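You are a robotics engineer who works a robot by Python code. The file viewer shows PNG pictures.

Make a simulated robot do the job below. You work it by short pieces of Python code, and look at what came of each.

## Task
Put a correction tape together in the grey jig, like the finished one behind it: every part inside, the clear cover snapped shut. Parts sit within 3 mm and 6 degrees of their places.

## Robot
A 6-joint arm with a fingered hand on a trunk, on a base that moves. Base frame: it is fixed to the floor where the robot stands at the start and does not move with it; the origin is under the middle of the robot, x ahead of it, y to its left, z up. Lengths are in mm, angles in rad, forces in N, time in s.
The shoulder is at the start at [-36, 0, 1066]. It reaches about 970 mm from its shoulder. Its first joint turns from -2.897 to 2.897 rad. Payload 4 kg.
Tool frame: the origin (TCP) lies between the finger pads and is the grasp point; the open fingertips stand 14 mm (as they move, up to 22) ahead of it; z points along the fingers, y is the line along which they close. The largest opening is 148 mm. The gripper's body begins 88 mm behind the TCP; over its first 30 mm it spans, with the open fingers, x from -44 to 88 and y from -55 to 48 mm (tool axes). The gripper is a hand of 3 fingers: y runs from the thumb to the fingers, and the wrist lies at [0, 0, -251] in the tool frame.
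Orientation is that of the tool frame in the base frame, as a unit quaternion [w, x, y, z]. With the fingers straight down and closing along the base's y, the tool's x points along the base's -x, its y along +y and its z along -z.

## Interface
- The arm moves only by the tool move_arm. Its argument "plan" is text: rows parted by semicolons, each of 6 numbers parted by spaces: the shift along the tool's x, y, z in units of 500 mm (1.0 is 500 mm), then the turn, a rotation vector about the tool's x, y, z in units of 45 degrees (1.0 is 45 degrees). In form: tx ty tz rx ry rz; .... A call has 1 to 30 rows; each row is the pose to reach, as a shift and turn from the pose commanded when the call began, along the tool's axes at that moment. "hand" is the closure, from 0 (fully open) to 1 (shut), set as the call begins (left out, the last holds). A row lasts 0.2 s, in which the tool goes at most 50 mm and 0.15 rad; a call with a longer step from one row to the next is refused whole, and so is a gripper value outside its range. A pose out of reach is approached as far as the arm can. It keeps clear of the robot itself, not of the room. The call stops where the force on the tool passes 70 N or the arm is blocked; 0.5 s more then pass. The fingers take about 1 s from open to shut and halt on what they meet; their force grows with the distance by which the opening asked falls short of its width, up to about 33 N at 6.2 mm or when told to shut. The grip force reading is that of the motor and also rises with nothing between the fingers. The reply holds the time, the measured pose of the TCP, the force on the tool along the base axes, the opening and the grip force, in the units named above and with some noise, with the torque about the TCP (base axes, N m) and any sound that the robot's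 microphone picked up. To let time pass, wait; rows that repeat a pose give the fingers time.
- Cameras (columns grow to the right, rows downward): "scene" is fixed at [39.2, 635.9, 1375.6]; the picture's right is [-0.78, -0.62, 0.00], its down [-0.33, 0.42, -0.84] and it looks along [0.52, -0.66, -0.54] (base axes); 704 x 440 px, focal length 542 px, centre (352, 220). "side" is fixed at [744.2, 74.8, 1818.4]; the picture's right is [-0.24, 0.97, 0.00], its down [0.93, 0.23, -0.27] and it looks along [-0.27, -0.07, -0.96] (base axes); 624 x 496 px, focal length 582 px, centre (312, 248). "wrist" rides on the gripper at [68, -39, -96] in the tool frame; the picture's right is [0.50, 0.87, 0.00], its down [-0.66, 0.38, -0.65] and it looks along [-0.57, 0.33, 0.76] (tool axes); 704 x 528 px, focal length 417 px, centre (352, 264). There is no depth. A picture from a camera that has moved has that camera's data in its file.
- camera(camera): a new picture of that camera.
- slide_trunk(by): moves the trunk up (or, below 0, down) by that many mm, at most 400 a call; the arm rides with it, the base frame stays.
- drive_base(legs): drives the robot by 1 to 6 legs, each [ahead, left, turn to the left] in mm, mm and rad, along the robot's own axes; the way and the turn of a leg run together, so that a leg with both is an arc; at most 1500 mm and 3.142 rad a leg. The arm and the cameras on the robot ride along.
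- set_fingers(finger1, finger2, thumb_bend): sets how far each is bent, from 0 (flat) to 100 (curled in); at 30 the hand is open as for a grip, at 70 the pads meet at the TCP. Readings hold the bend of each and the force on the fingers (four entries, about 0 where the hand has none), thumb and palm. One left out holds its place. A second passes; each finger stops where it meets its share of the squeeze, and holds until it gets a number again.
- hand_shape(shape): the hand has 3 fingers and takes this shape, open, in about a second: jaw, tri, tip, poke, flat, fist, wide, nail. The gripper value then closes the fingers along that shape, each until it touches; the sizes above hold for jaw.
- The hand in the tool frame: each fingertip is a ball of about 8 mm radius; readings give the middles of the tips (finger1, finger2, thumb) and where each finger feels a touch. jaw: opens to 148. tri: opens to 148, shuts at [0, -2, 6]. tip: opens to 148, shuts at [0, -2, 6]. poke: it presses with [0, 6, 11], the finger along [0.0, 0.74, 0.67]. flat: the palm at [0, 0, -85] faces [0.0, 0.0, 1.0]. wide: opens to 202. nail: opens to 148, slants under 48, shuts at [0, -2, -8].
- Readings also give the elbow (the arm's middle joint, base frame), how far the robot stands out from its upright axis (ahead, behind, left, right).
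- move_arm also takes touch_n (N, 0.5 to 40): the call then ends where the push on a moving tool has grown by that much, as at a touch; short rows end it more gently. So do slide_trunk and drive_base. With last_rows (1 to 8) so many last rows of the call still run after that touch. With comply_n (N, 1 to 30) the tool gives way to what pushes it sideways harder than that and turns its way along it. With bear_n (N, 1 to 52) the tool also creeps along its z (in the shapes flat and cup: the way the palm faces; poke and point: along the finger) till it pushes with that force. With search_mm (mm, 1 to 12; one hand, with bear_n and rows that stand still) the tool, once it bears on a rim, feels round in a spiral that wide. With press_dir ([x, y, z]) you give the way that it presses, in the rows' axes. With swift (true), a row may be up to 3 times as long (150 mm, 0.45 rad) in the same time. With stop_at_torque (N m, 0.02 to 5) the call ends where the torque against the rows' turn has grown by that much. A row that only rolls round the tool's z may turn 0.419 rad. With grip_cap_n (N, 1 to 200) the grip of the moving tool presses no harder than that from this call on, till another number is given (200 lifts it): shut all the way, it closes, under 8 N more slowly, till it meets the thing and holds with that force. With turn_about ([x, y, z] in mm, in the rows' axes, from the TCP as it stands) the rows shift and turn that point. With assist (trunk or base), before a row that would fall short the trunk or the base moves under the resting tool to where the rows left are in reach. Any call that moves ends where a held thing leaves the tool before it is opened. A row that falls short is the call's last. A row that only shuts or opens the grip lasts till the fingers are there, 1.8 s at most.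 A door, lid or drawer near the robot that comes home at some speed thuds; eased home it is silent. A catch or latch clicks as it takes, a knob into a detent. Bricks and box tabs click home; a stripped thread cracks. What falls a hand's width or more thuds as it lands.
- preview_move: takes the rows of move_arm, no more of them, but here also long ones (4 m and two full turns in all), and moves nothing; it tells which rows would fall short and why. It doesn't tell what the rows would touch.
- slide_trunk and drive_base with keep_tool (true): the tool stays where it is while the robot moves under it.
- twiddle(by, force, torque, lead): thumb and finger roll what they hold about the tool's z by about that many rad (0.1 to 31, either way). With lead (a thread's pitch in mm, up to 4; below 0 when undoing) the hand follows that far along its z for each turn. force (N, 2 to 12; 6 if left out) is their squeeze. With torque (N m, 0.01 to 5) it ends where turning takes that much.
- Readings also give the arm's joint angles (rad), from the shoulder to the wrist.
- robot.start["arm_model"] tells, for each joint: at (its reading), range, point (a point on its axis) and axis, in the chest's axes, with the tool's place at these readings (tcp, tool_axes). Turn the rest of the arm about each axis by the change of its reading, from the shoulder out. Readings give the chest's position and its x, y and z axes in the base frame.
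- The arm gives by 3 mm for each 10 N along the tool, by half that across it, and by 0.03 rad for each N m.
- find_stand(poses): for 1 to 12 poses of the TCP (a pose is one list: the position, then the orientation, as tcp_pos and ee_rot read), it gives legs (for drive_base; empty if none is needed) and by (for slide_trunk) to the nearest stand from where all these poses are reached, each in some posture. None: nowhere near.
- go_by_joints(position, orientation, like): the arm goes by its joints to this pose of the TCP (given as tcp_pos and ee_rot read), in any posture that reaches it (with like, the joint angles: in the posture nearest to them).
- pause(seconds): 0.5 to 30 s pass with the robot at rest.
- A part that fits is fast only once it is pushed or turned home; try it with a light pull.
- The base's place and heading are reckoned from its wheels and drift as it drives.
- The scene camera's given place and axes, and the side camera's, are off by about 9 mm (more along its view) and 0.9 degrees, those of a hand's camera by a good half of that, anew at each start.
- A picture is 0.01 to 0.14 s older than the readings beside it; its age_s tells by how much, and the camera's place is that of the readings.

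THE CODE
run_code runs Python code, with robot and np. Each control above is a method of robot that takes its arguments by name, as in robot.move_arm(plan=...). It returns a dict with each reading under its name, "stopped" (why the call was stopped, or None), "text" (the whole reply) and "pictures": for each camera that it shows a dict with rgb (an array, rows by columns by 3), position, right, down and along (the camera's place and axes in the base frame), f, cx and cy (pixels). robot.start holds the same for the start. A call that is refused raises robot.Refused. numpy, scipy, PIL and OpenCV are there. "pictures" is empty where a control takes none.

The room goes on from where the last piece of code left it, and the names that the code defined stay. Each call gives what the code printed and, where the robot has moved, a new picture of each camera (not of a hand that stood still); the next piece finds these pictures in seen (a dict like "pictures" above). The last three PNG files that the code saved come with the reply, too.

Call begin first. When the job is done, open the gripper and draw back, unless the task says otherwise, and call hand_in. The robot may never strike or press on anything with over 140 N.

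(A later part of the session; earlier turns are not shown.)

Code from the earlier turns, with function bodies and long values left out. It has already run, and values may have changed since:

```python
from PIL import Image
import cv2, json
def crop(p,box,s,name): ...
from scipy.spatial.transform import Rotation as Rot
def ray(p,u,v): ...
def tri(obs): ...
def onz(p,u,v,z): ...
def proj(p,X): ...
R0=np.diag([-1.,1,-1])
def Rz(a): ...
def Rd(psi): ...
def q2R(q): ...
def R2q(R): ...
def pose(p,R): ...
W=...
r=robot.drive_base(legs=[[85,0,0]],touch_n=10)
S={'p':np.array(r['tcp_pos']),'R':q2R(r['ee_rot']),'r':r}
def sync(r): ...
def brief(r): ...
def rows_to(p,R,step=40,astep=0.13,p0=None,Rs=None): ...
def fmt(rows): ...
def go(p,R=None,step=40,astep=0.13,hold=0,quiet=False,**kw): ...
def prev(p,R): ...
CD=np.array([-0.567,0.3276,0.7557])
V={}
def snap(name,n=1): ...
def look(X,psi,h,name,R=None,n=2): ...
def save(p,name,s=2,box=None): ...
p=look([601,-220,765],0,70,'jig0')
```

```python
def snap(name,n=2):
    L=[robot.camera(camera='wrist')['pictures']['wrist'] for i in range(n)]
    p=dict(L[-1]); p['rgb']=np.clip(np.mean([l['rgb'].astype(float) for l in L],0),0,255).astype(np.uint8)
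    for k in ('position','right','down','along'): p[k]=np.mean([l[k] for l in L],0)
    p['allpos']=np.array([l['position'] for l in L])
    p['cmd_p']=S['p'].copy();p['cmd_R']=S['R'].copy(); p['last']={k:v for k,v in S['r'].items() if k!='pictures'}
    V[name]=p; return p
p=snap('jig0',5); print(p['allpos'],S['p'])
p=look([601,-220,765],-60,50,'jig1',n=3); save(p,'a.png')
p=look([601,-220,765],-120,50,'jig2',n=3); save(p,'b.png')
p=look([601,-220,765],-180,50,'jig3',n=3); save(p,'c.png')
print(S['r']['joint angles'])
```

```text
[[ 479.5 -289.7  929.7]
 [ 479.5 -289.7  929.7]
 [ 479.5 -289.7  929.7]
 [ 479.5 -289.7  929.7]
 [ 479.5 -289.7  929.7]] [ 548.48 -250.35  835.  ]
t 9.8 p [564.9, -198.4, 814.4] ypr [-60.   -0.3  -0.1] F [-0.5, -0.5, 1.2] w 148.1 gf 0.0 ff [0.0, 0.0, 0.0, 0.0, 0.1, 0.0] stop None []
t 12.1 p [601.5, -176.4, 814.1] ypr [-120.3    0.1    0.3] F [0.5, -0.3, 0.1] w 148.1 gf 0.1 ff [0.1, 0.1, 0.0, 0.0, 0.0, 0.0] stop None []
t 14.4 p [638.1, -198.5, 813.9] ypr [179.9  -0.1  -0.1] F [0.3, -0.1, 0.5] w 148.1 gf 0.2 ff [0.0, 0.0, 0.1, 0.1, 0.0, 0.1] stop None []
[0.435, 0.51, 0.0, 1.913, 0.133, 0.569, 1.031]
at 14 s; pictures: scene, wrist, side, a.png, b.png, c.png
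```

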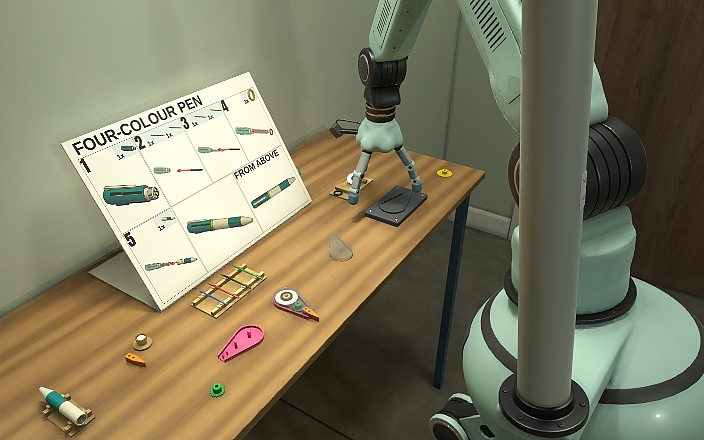

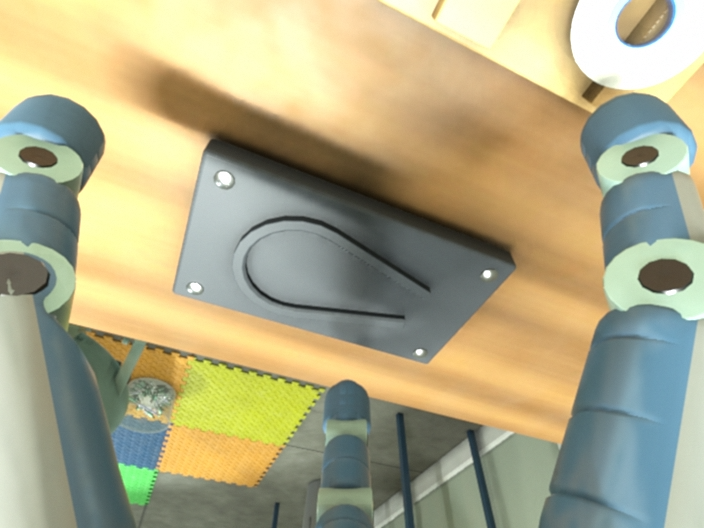

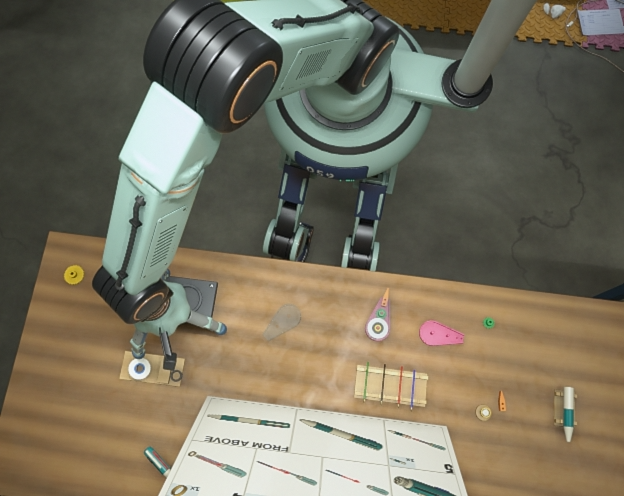

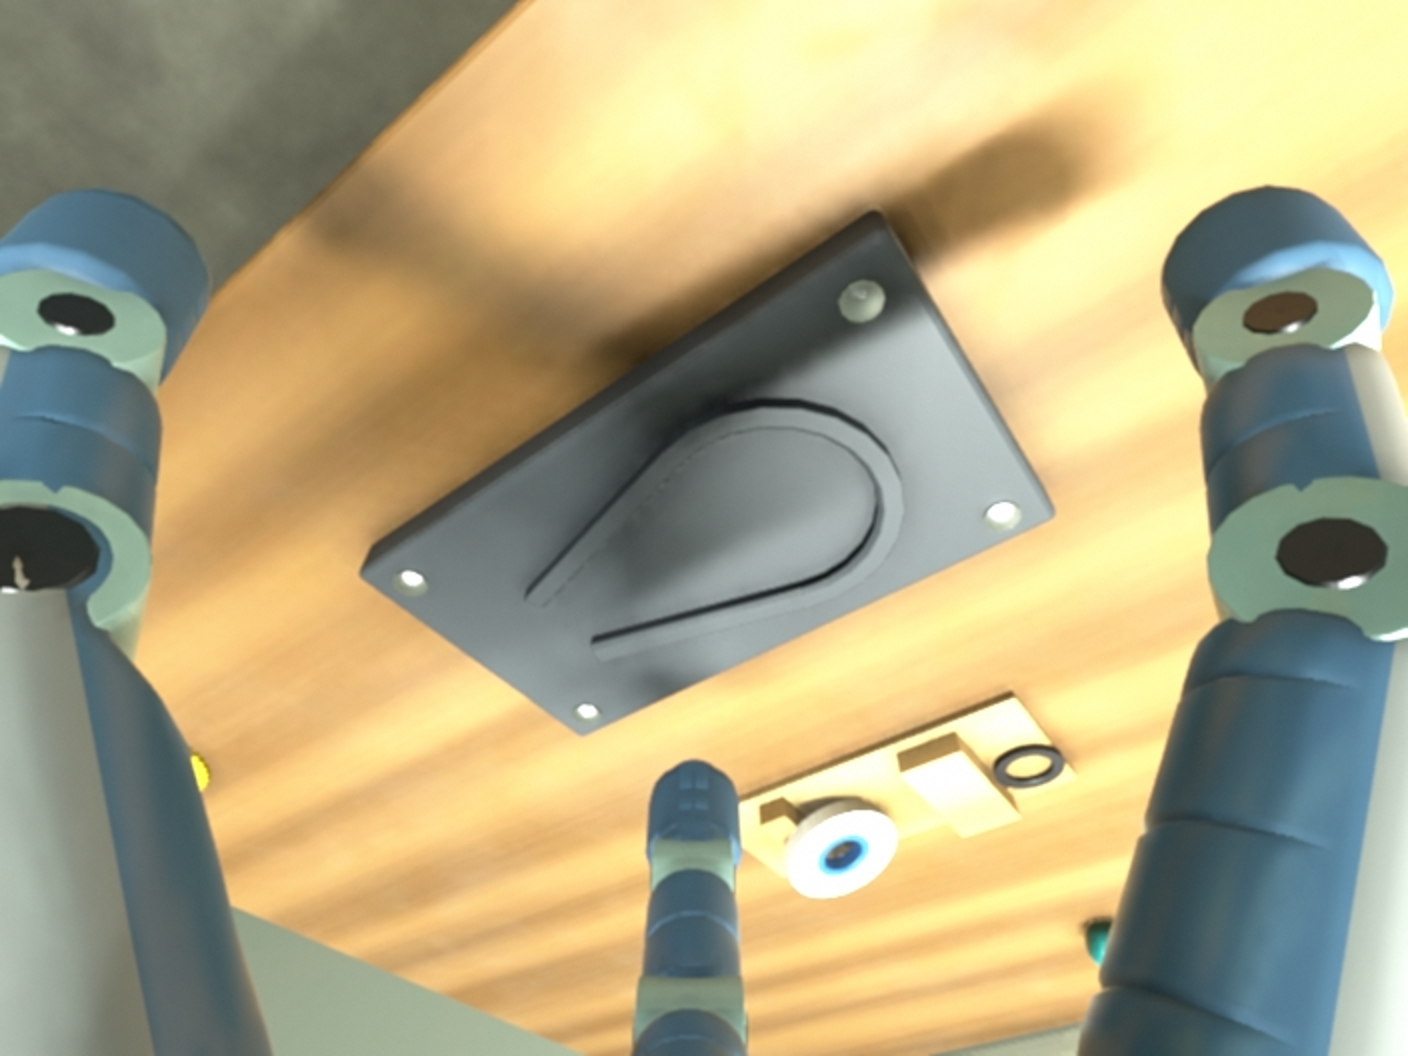

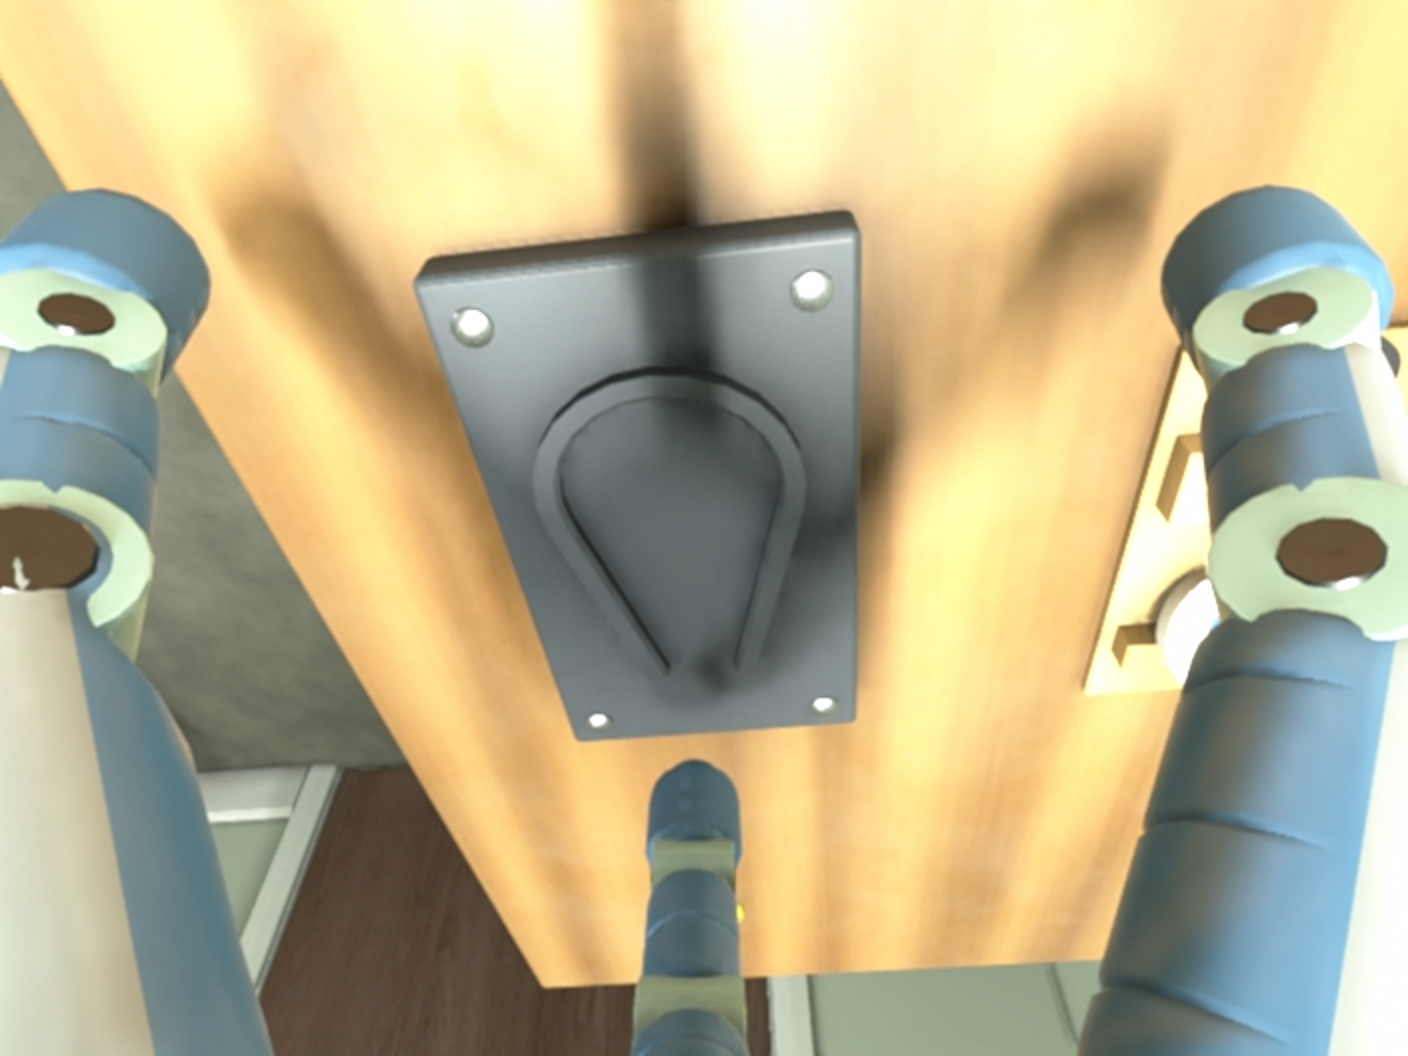

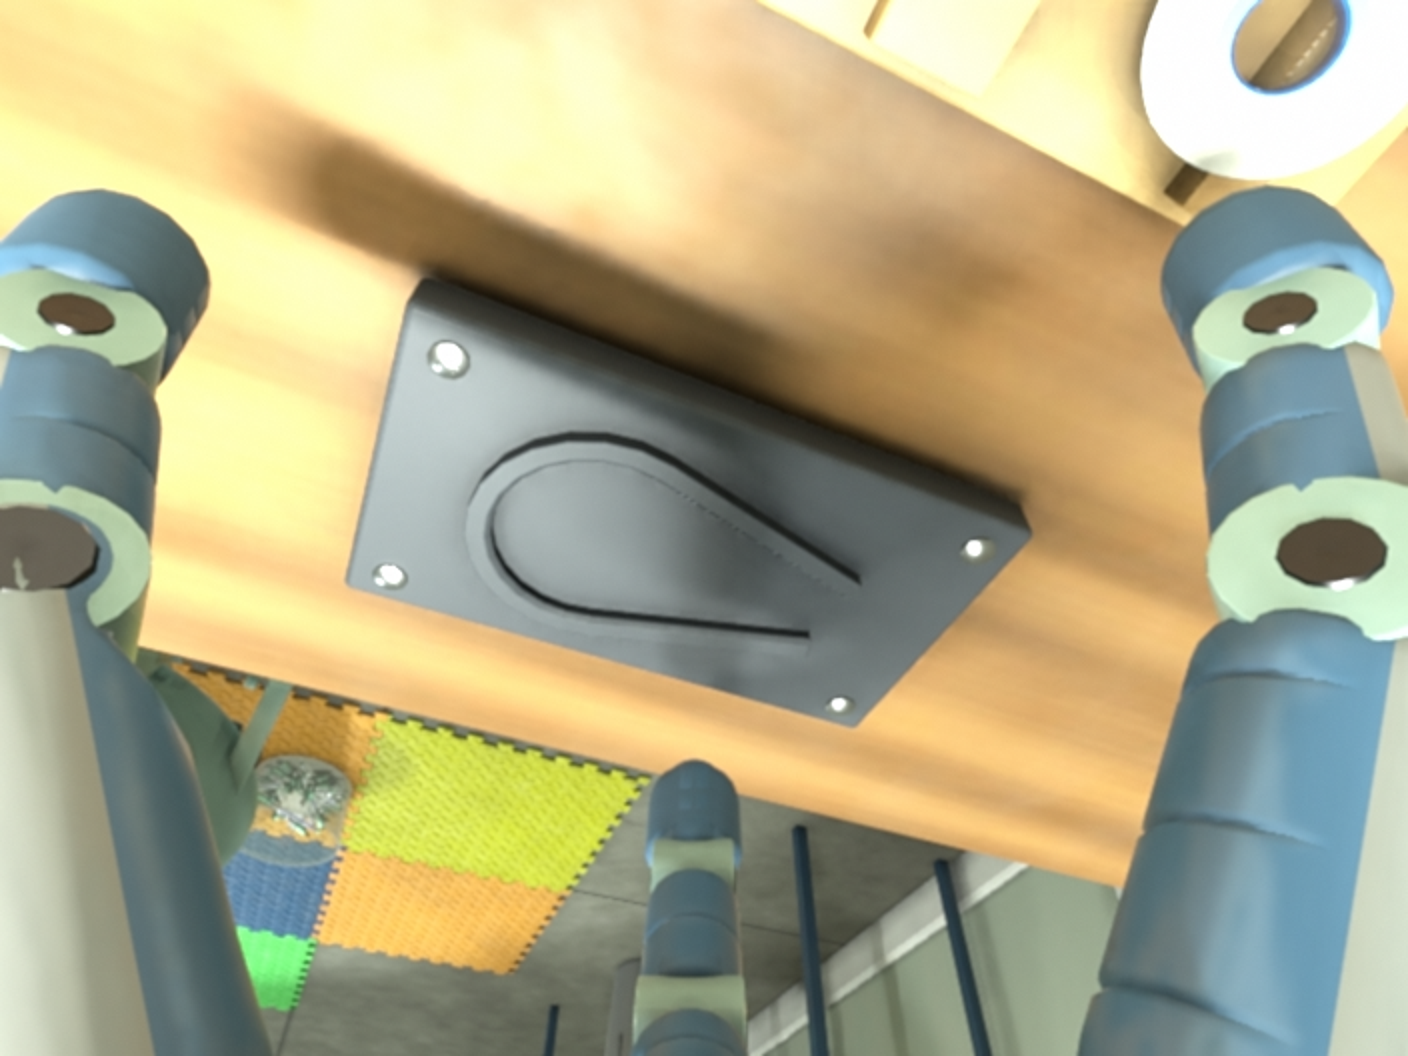

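```python
from scipy.optimize import least_squares
def camR(p):
    M=np.stack([p['right'],p['down'],p['along']],1); U,_,Vt=np.linalg.svd(M); return U@Vt
for k,p in V.items():
    print(k,p['cmd_R'].T@(p['position']-p['cmd_p']), q2R(p['last']['ee_rot']).T@(p['position']-p['last']['tcp_pos'])); print(np.round(p['cmd_R'].T@camR(p),4).ravel().tolist())
# screws: A near/-y, B near/+y, C far/+y, D far/-y   (coordinates in 2x pictures)
scr={'jig0':[(512,387),(965,551),(845,692),(450,573)],
'jig1':[(411,582),(861,301),(1002,515),(587,713)],
'jig2':[(597,721),(472,327),(811,290),(822,705)],
'jig3':[(839,705),(390,576),(448,358),(976,549)]}
for j in range(4):
    print(tri([(V[k],scr[k][j][0]/2,scr[k][j][1]/2) for k in scr]))
tiles=[]
for k in scr:
    row=[]
    for u,v in scr[k]:
        u=int(u/2);v=int(v/2); t=V[k]['rgb'][v-15:v+15,u-15:u+15]; row.append(cv2.resize(t,None,fx=10,fy=10,interpolation=cv2.INTER_CUBIC))
    tiles.append(np.hstack(row))
Image.fromarray(np.vstack(tiles)).save('a.png')
```

```text
jig0 [ 68.98 -39.35 -94.7 ] [ 67.69 -39.4  -94.96]
[0.5002, -0.6546, -0.5668, 0.8659, 0.3781, 0.3274, -0.0, -0.6546, 0.756]
jig1 [ 68.7  -37.09 -94.1 ] [ 68.94 -38.44 -95.02]
[0.4999, -0.6525, -0.5695, 0.8661, 0.3784, 0.3267, 0.0023, -0.6566, 0.7543]
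jig2 [ 67.84 -39.04 -94.4 ] [ 67.32 -39.12 -95.42]
[0.4963, -0.6571, -0.5674, 0.8681, 0.3722, 0.3284, -0.0046, -0.6555, 0.7551]
jig3 [ 67.79 -38.92 -94.8 ] [ 67.93 -39.43 -95.96]
[0.4991, -0.6539, -0.5686, 0.8665, 0.3793, 0.3244, 0.0035, -0.6546, 0.756]
(array([ 575.04, -276.31,  780.64]), array([3.37, 0.37, 1.64, 2.32]))
(array([ 563.86, -165.14,  780.96]), array([2.63, 1.16, 1.58, 2.22]))
(array([ 621.  , -158.88,  781.15]), array([3.04, 1.1 , 2.07, 2.27]))
(array([ 632.33, -270.33,  780.46]), array([3.24, 0.43, 1.63, 2.52]))
at 14 s; pictures: a.png
```

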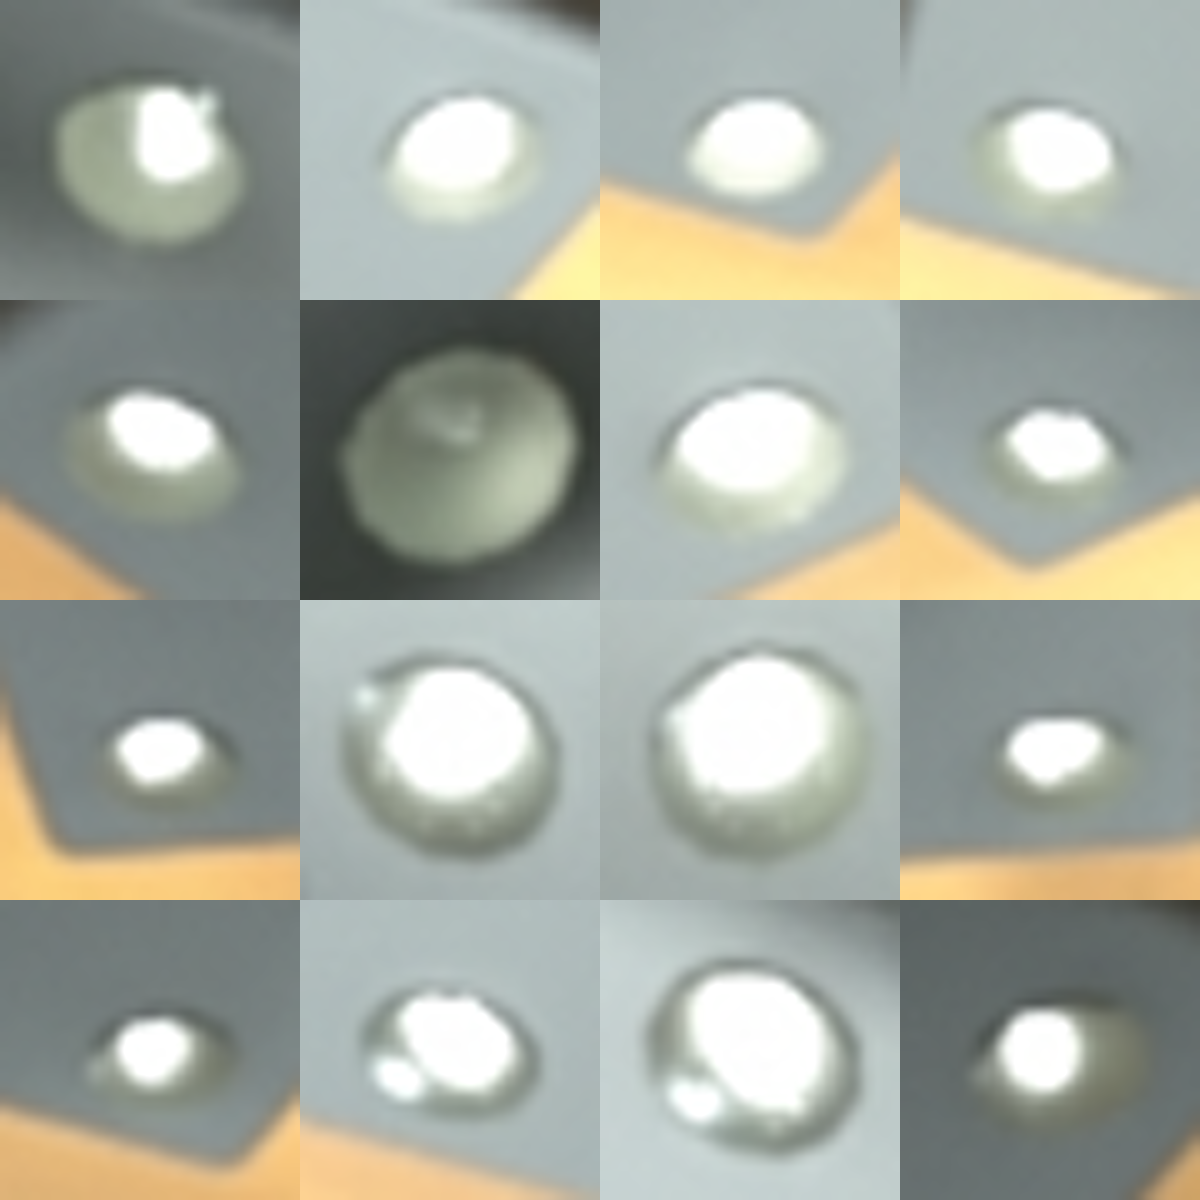

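```python
JC=np.array([598,-217.5,778.])
def Rtilt(psi,t,side=0):
    # t>0: camera looks more steeply down; side: lean about the camera's heading
    return Rd(psi)@Rot.from_rotvec(np.radians(t)*np.array([0.5,0.866,0])).as_matrix()@Rot.from_rotvec(np.radians(side)*np.array([0.866,-0.5,0])).as_matrix()
print(Rtilt(0,41)@CD)
def tipsz(p,R): return [round((p+R@np.array(t))[2]-8,1) for t in S['r']['fingertips']]
def look2(X,R,dist,name,n=2):
    p=np.array(X,float)-R@CD*dist
    z=tipsz(p,R); assert min(z)>800,z
    go(p,R,hold=2); return snap(name,n)
go(S['p']+[0,0,70])
p=look2(JC,Rtilt(-120,0),130,'jig4')
p=look2(JC,Rtilt(-120,35),100,'jig5'); save(p,'a.png')
p=look2(JC,Rtilt(-60,35),100,'jig6'); save(p,'b.png')
p=look2(JC,Rtilt(-20,10,25),120,'jig7'); save(p,'c.png')
```

```text
[-0. -0. -1.]
t 15.3 p [641.9, -196.9, 884.6] ypr [-179.9    0.1    0. ] F [0.4, 0.8, 0.1] w 148.1 gf 0.0 ff [0.1, 0.1, 0.1, 0.0, 0.0, 0.1] stop None []
t 17.6 p [599.3, -133.0, 875.0] ypr [-119.9   -0.1    0.2] F [0.0, -0.7, -0.2] w 148.1 gf 0.0 ff [0.0, 0.0, 0.0, 0.1, 0.1, 0.0] stop None []
t 19.2 p [598.1, -206.9, 877.3] ypr [-125.    30.   -19.5] F [-0.3, -0.2, 0.5] w 148.1 gf 0.1 ff [0.0, 0.1, 0.1, 0.0, 0.1, 0.0] stop None []
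t 21.4 p [589.2, -211.9, 876.3] ypr [-65.2  29.9 -19.2] F [-0.1, 0.3, 0.9] w 148.1 gf 0.0 ff [0.1, 0.0, 0.0, 0.0, 0.0, 0.0] stop None []
t 23.7 p [528.9, -190.6, 872.1] ypr [-16.8  -3.4 -26.4] F [-0.2, 0.1, -0.2] w 148.1 gf 0.1 ff [0.0, 0.0, 0.0, 0.0, 0.1, 0.0] stop None []
at 24 s; pictures: scene, wrist, side, a.png, b.png, c.png
```

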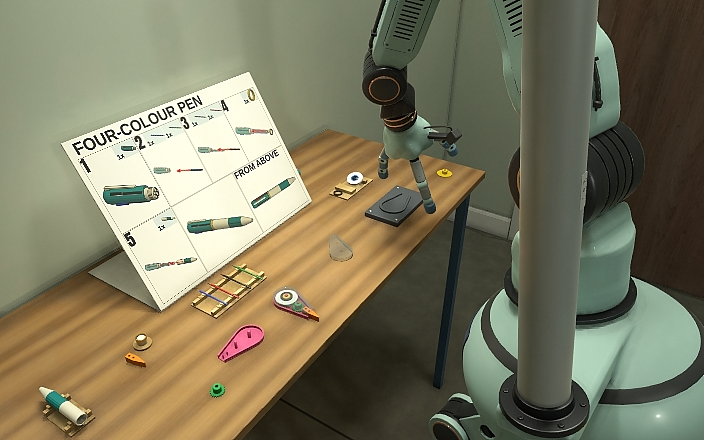

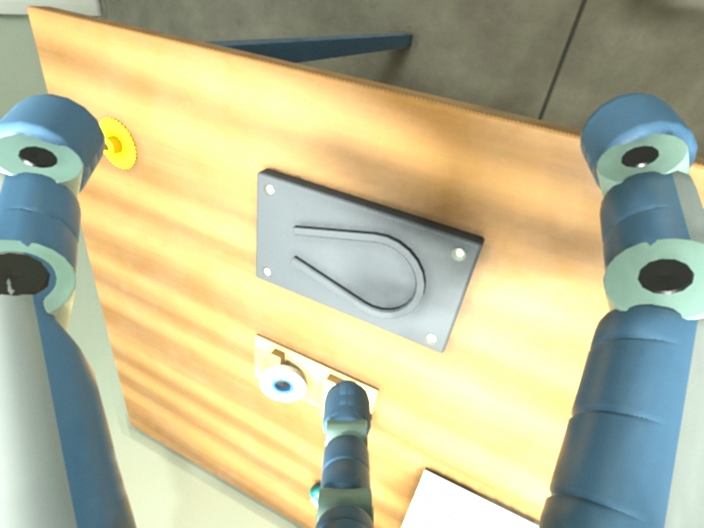

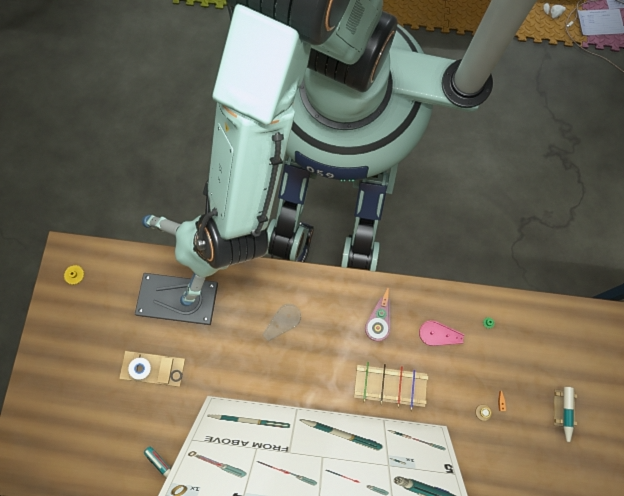

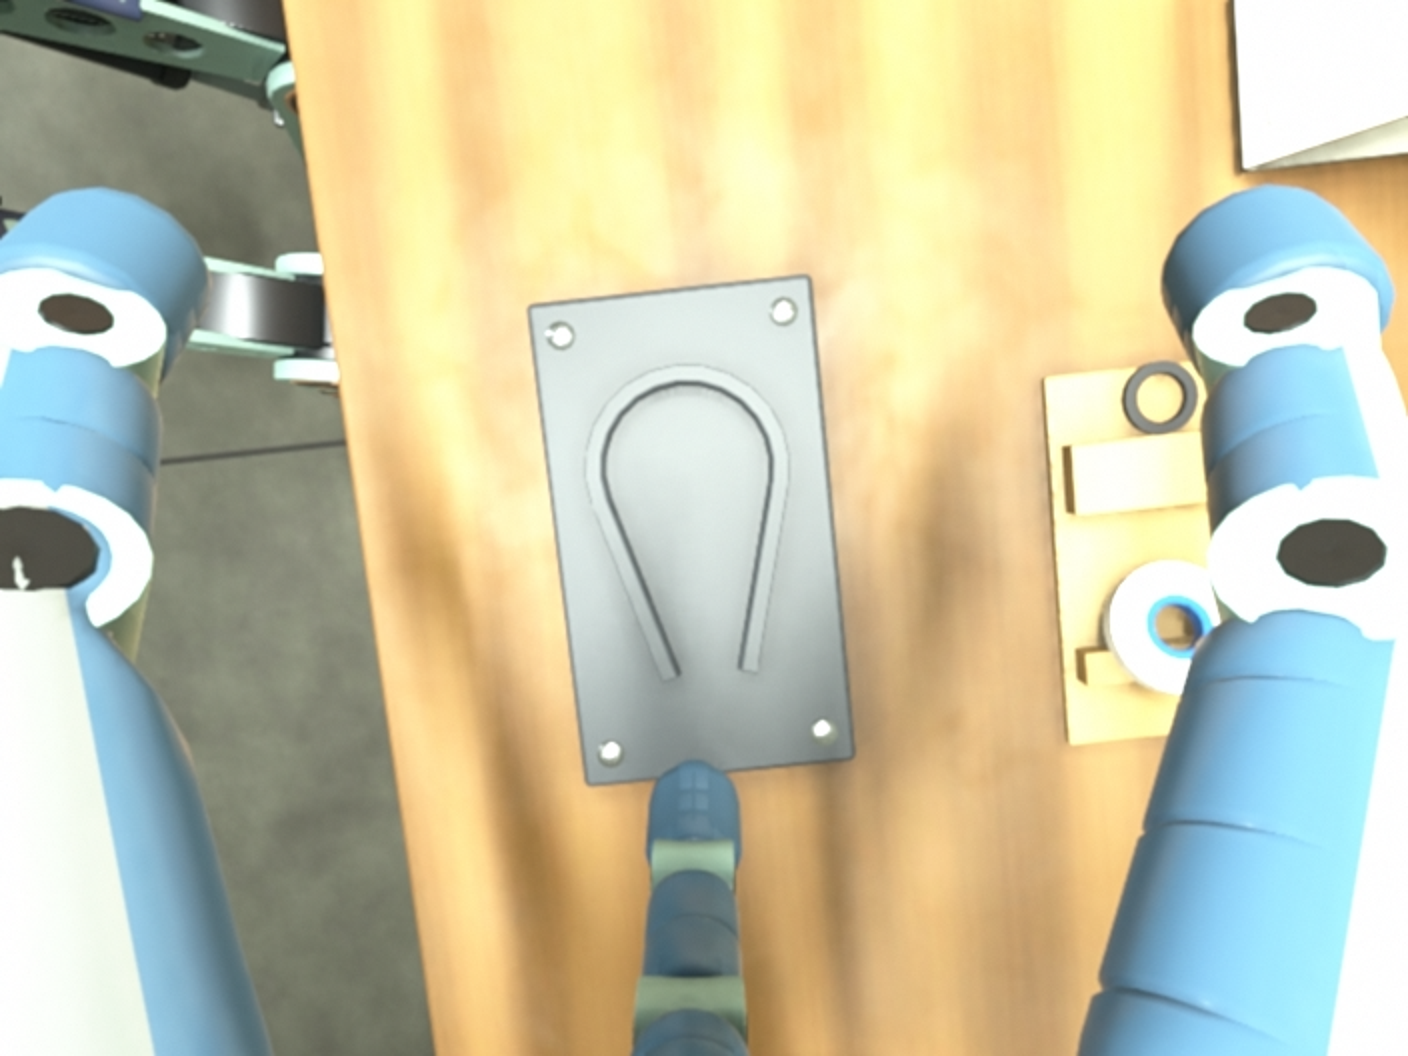

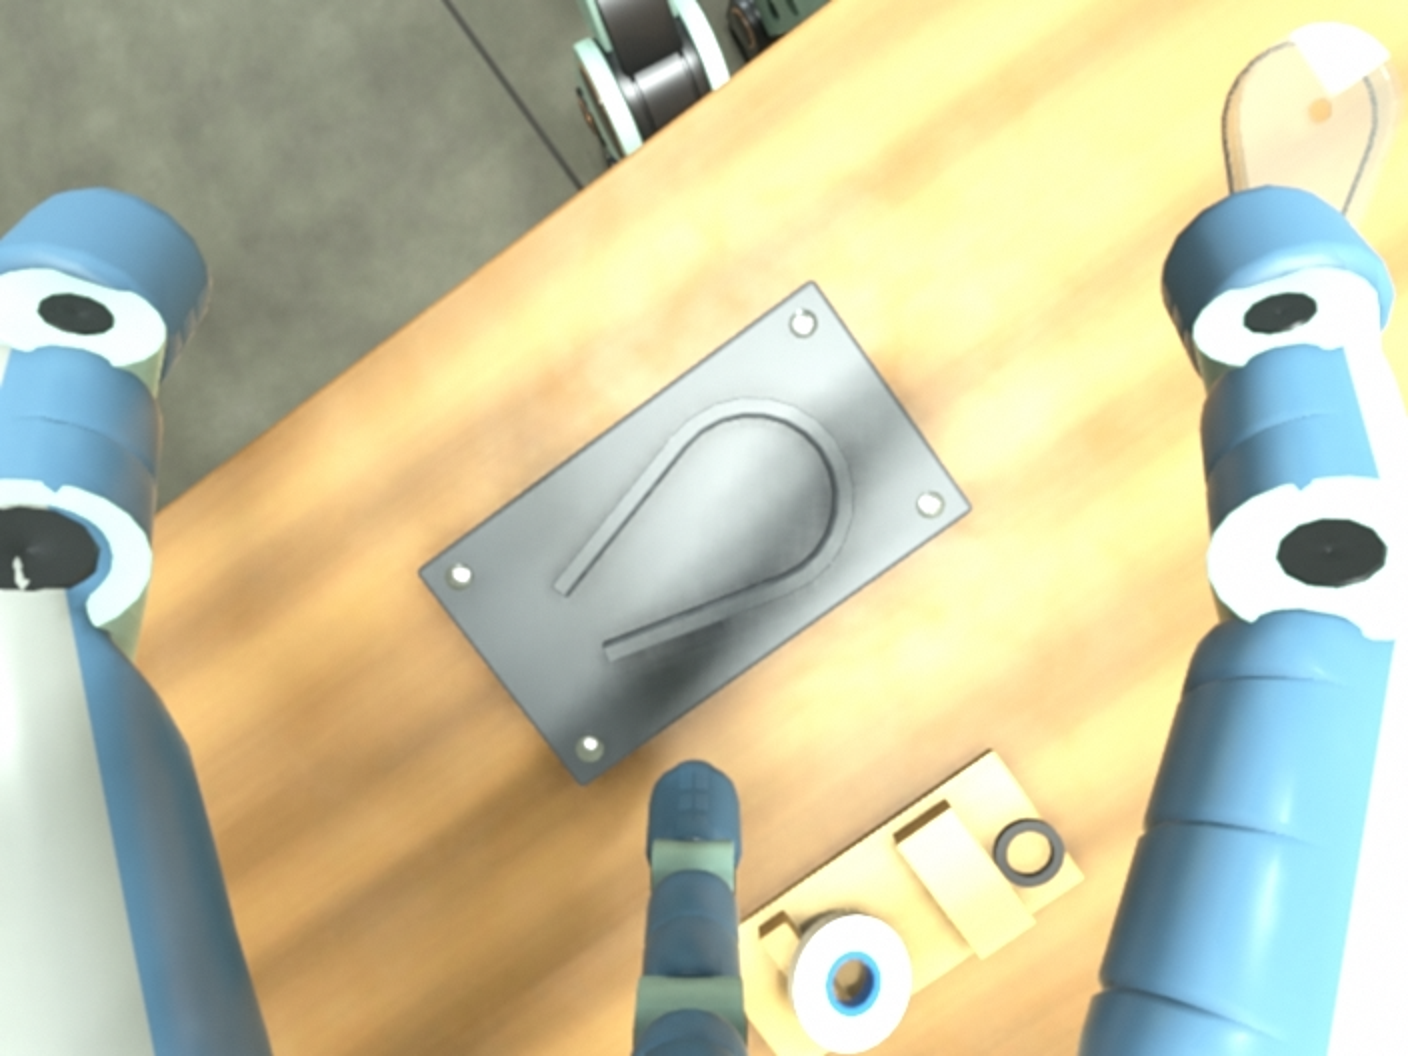

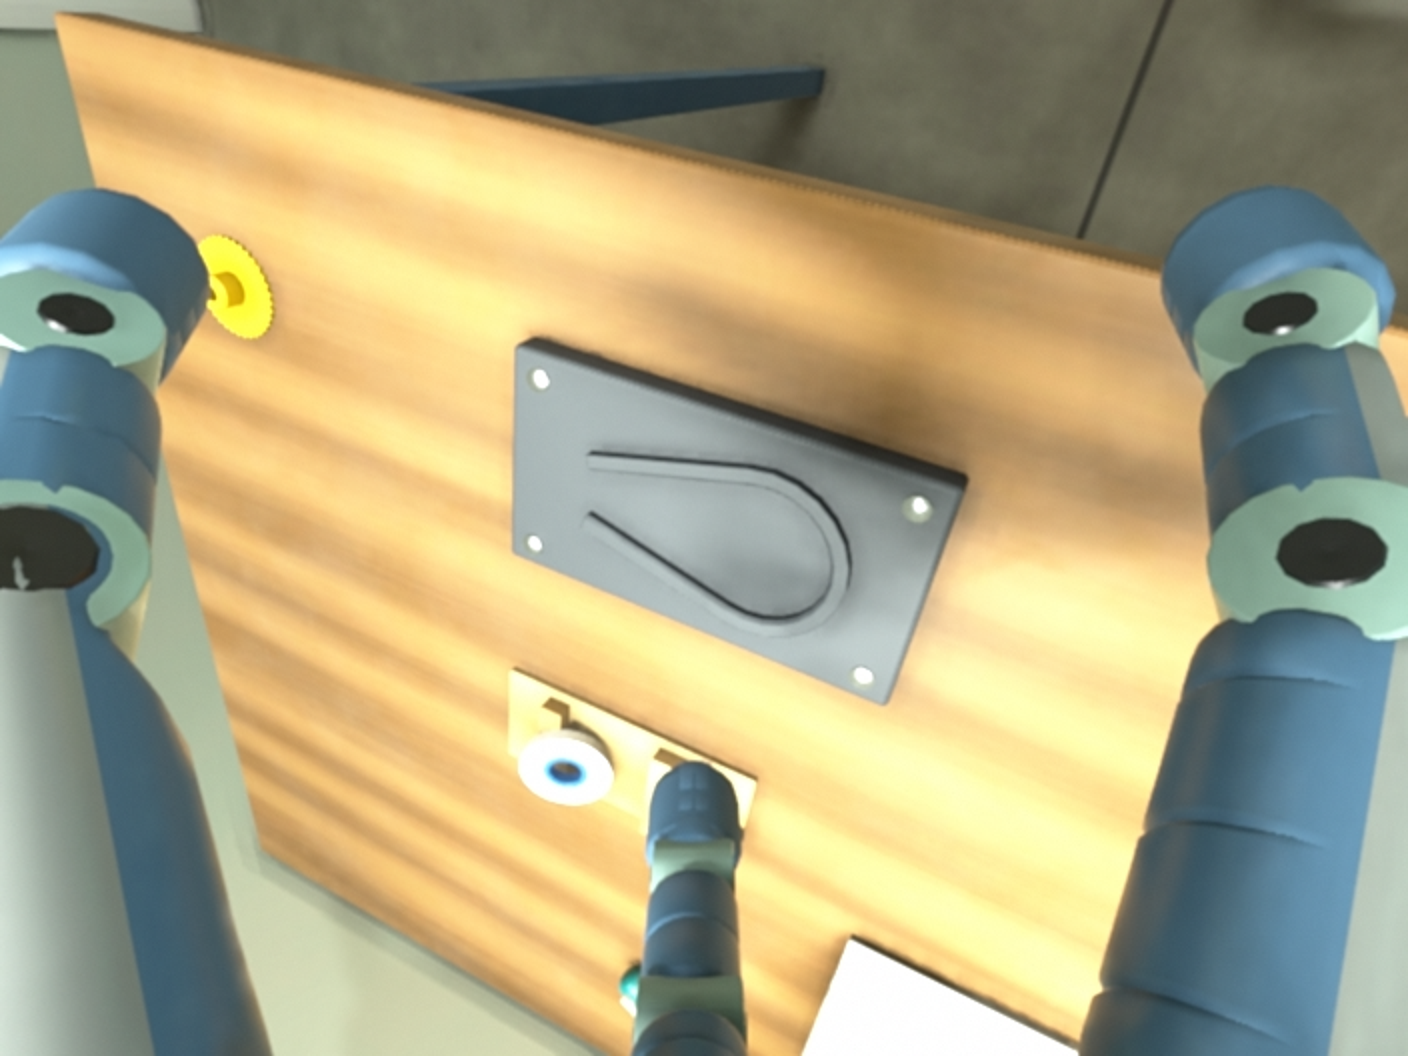

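```python
scr={'jig0':[(512,388),(964.5,551.5),(845,690.5),(450,573)],
'jig1':[(410.5,583),(861,301),(1002,516),(587,713)],
'jig2':[(597.5,721.5),(472,327.5),(812,290.5),(823,706)],
'jig3':[(839,705),(390,577),(448.5,359),(977,549.5)],
'jig5':[(610,753),(560,335),(783,311),(823,731)],
'jig6':[(459,576),(803,323),(930,504),(589,748)],
'jig7':[(539,379),(917,508),(862,677),(534,544)]}
def corr(p,c):
    q=dict(p); R=camR(p); q['position']=np.array(p['position'])+R@c[:3]; R=R@Rot.from_rotvec(c[3:6]).as_matrix()
    q['right'],q['down'],q['along']=R.T; 
    if len(c)>6: q['f']=p['f']*(1+c[6])
    return q
keys=list(scr)
def ba(sp,sr,usef=False):
    def res(x):
        c=x[:7].copy(); X=x[7:19].reshape(4,3); D=x[19:].reshape(-1,6); out=[]
        if not usef: c[6]=0
        for k,d in zip(keys,D):
            q=corr(corr(V[k],c),d); out.append(((proj(q,X)-np.array(scr[k])/2)/0.35).ravel())
        out+= [x[:3]/5,x[3:6]/0.01,[x[6]/0.02],(D[:,:3]/sp).ravel(),(D[:,3:]/sr).ravel()]
        return np.concatenate(out)
    x0=np.r_[np.zeros(7),[575,-276,780,564,-165,780,621,-159,780,632,-270,780],np.zeros(6*len(keys))]
    s=least_squares(res,x0,x_scale='jac'); cov=np.linalg.inv(s.jac.T@s.jac)
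    print('cost',2*s.cost,'c',s.x[:3],np.degrees(s.x[3:6]),s.x[6],'sd',np.sqrt(np.diag(cov))[:3],np.degrees(np.sqrt(np.diag(cov))[3:6])); print(s.x[7:19].reshape(4,3)); print('pix rms',np.sqrt(np.mean(s.fun[:8*len(keys)]**2))*0.35)
    return s
s=ba(0.01,1e-5); s=ba(0.01,1e-5,True); s=ba(0.4,0.002); print(s.x[19:].reshape(-1,6)*[1,1,1,57,57,57])
save(V['jig4'],'a.png')
```

```text
cost 324.66859022914383 c [  0.4   -4.8  -11.32] [ 0.39  0.64 -0.9 ] -6.824123150572394e-18 sd [0.31 0.35 0.99] [0.08 0.08 0.16]
[[ 575.53 -281.01  772.39]
 [ 560.22 -160.05  772.97]
 [ 622.6  -152.1   772.8 ]
 [ 638.04 -273.28  772.2 ]]
pix rms 0.8248915309492043
cost 285.4032447881468 c [  0.8   -4.65 -11.9 ] [ 0.44  0.54 -0.76] -0.0355066610078525 sd [0.32 0.36 1.  ] [0.08 0.08 0.17]
[[ 574.26 -283.25  773.11]
 [ 558.98 -157.98  773.56]
 [ 623.45 -149.92  773.44]
 [ 639.25 -275.6   772.74]]
pix rms 0.7684257959329208
cost 26.11403066345404 c [ 2.74 -4.9  -8.2 ] [0.33 0.03 0.01] 7.707046560460825e-18 sd [0.8  0.66 1.7 ] [0.12 0.2  0.29]
[[ 574.68 -279.9   772.33]
 [ 561.95 -160.4   772.9 ]
 [ 623.62 -153.65  772.75]
 [ 636.53 -273.38  772.19]]
pix rms 0.14689600850170953
[[ 0.31  0.03  0.05 -0.01  0.01  0.09]
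 [-0.36  0.2   0.21 -0.05 -0.14  0.09]
 [ 0.04 -0.01 -0.17  0.02  0.04 -0.08]
 [-0.23 -0.1  -0.2   0.01 -0.03  0.01]
 [ 0.03  0.27  0.08 -0.09  0.02 -0.07]
 [ 0.3  -0.01 -0.16  0.02  0.11 -0.01]
 [-0.07 -0.4   0.15  0.12 -0.02 -0.04]]
at 24 s; pictures: a.png
```

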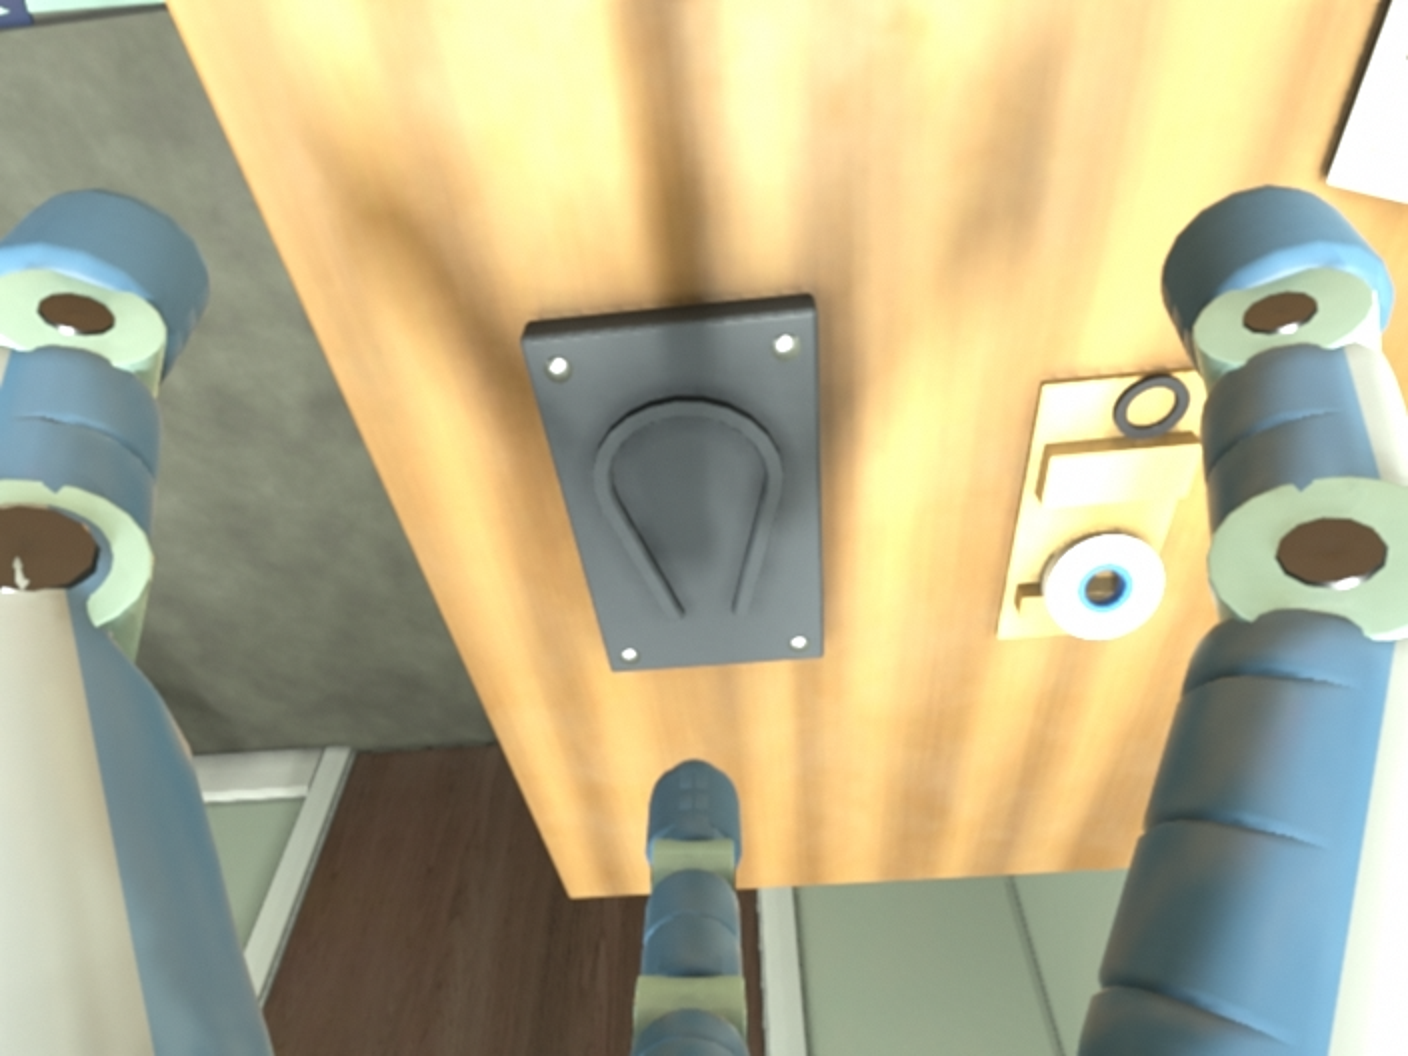

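```python
import time
go([590,-200,880],Rd(-60),hold=2)
t0=time.time()
for i in range(6):
    r=robot.pause(seconds=0.5); p=robot.camera(camera='wrist')['pictures']['wrist']
    print(r['tcp_pos'],r['ee_rot'],p['position'],p['along'].round(4).tolist(),r['joint angles'],r['chest position'])
print(time.time()-t0, S['p'], R2q(S['R']))
```

```text
t 25.6 p [592.6, -199.7, 881.3] ypr [-60.   -0.1  -0.1] F [0.7, -0.2, 0.3] w 148.1 gf 0.1 ff [0.1, 0.0, 0.1, 0.0, 0.0, 0.1] stop None []
[592.2, -199.8, 881.2] [0.001, 0.499, 0.867, 0.0] [ 523.8 -159.5  975.1] [0.567, -0.3277, -0.7557] [0.494, 0.302, 0.0, 2.051, 0.134, 0.641, -1.121] [174.6, 0.1, 1070.7]
[592.2, -199.8, 881.2] [0.001, 0.499, 0.867, 0.0] [ 523.8 -159.5  975.1] [0.567, -0.3276, -0.7557] [0.494, 0.302, 0.0, 2.051, 0.134, 0.641, -1.121] [174.6, 0.1, 1070.7]
[592.2, -199.8, 881.2] [0.0, 0.499, 0.867, -0.001] [ 523.7 -159.5  975.1] [0.567, -0.3276, -0.7557] [0.494, 0.302, 0.0, 2.051, 0.134, 0.641, -1.121] [174.6, 0.1, 1070.7]
[592.2, -199.8, 881.2] [0.0, 0.499, 0.867, -0.001] [ 523.7 -159.5  975. ] [0.567, -0.3276, -0.7557] [0.494, 0.302, 0.0, 2.051, 0.134, 0.641, -1.121] [174.6, 0.1, 1070.7]
[592.2, -199.8, 881.2] [0.0, 0.499, 0.867, -0.001] [ 523.7 -159.5  975. ] [0.567, -0.3276, -0.7557] [0.494, 0.302, 0.0, 2.051, 0.134, 0.641, -1.121] [174.6, 0.1, 1070.7]
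[592.2, -199.8, 881.2] [0.0, 0.499, 0.867, -0.001] [ 523.8 -159.5  975.1] [0.567, -0.3276, -0.7557] [0.494, 0.302, 0.0, 2.051, 0.134, 0.641, -1.121] [174.6, 0.1, 1070.7]
4.748164892196655 [ 590. -200.  880.] [-5.0919410418371394e-17, 0.4999999999999999, 0.8660254037844387, -6.77067475740717e-17]
at 29 s; pictures: scene, wrist, side
```

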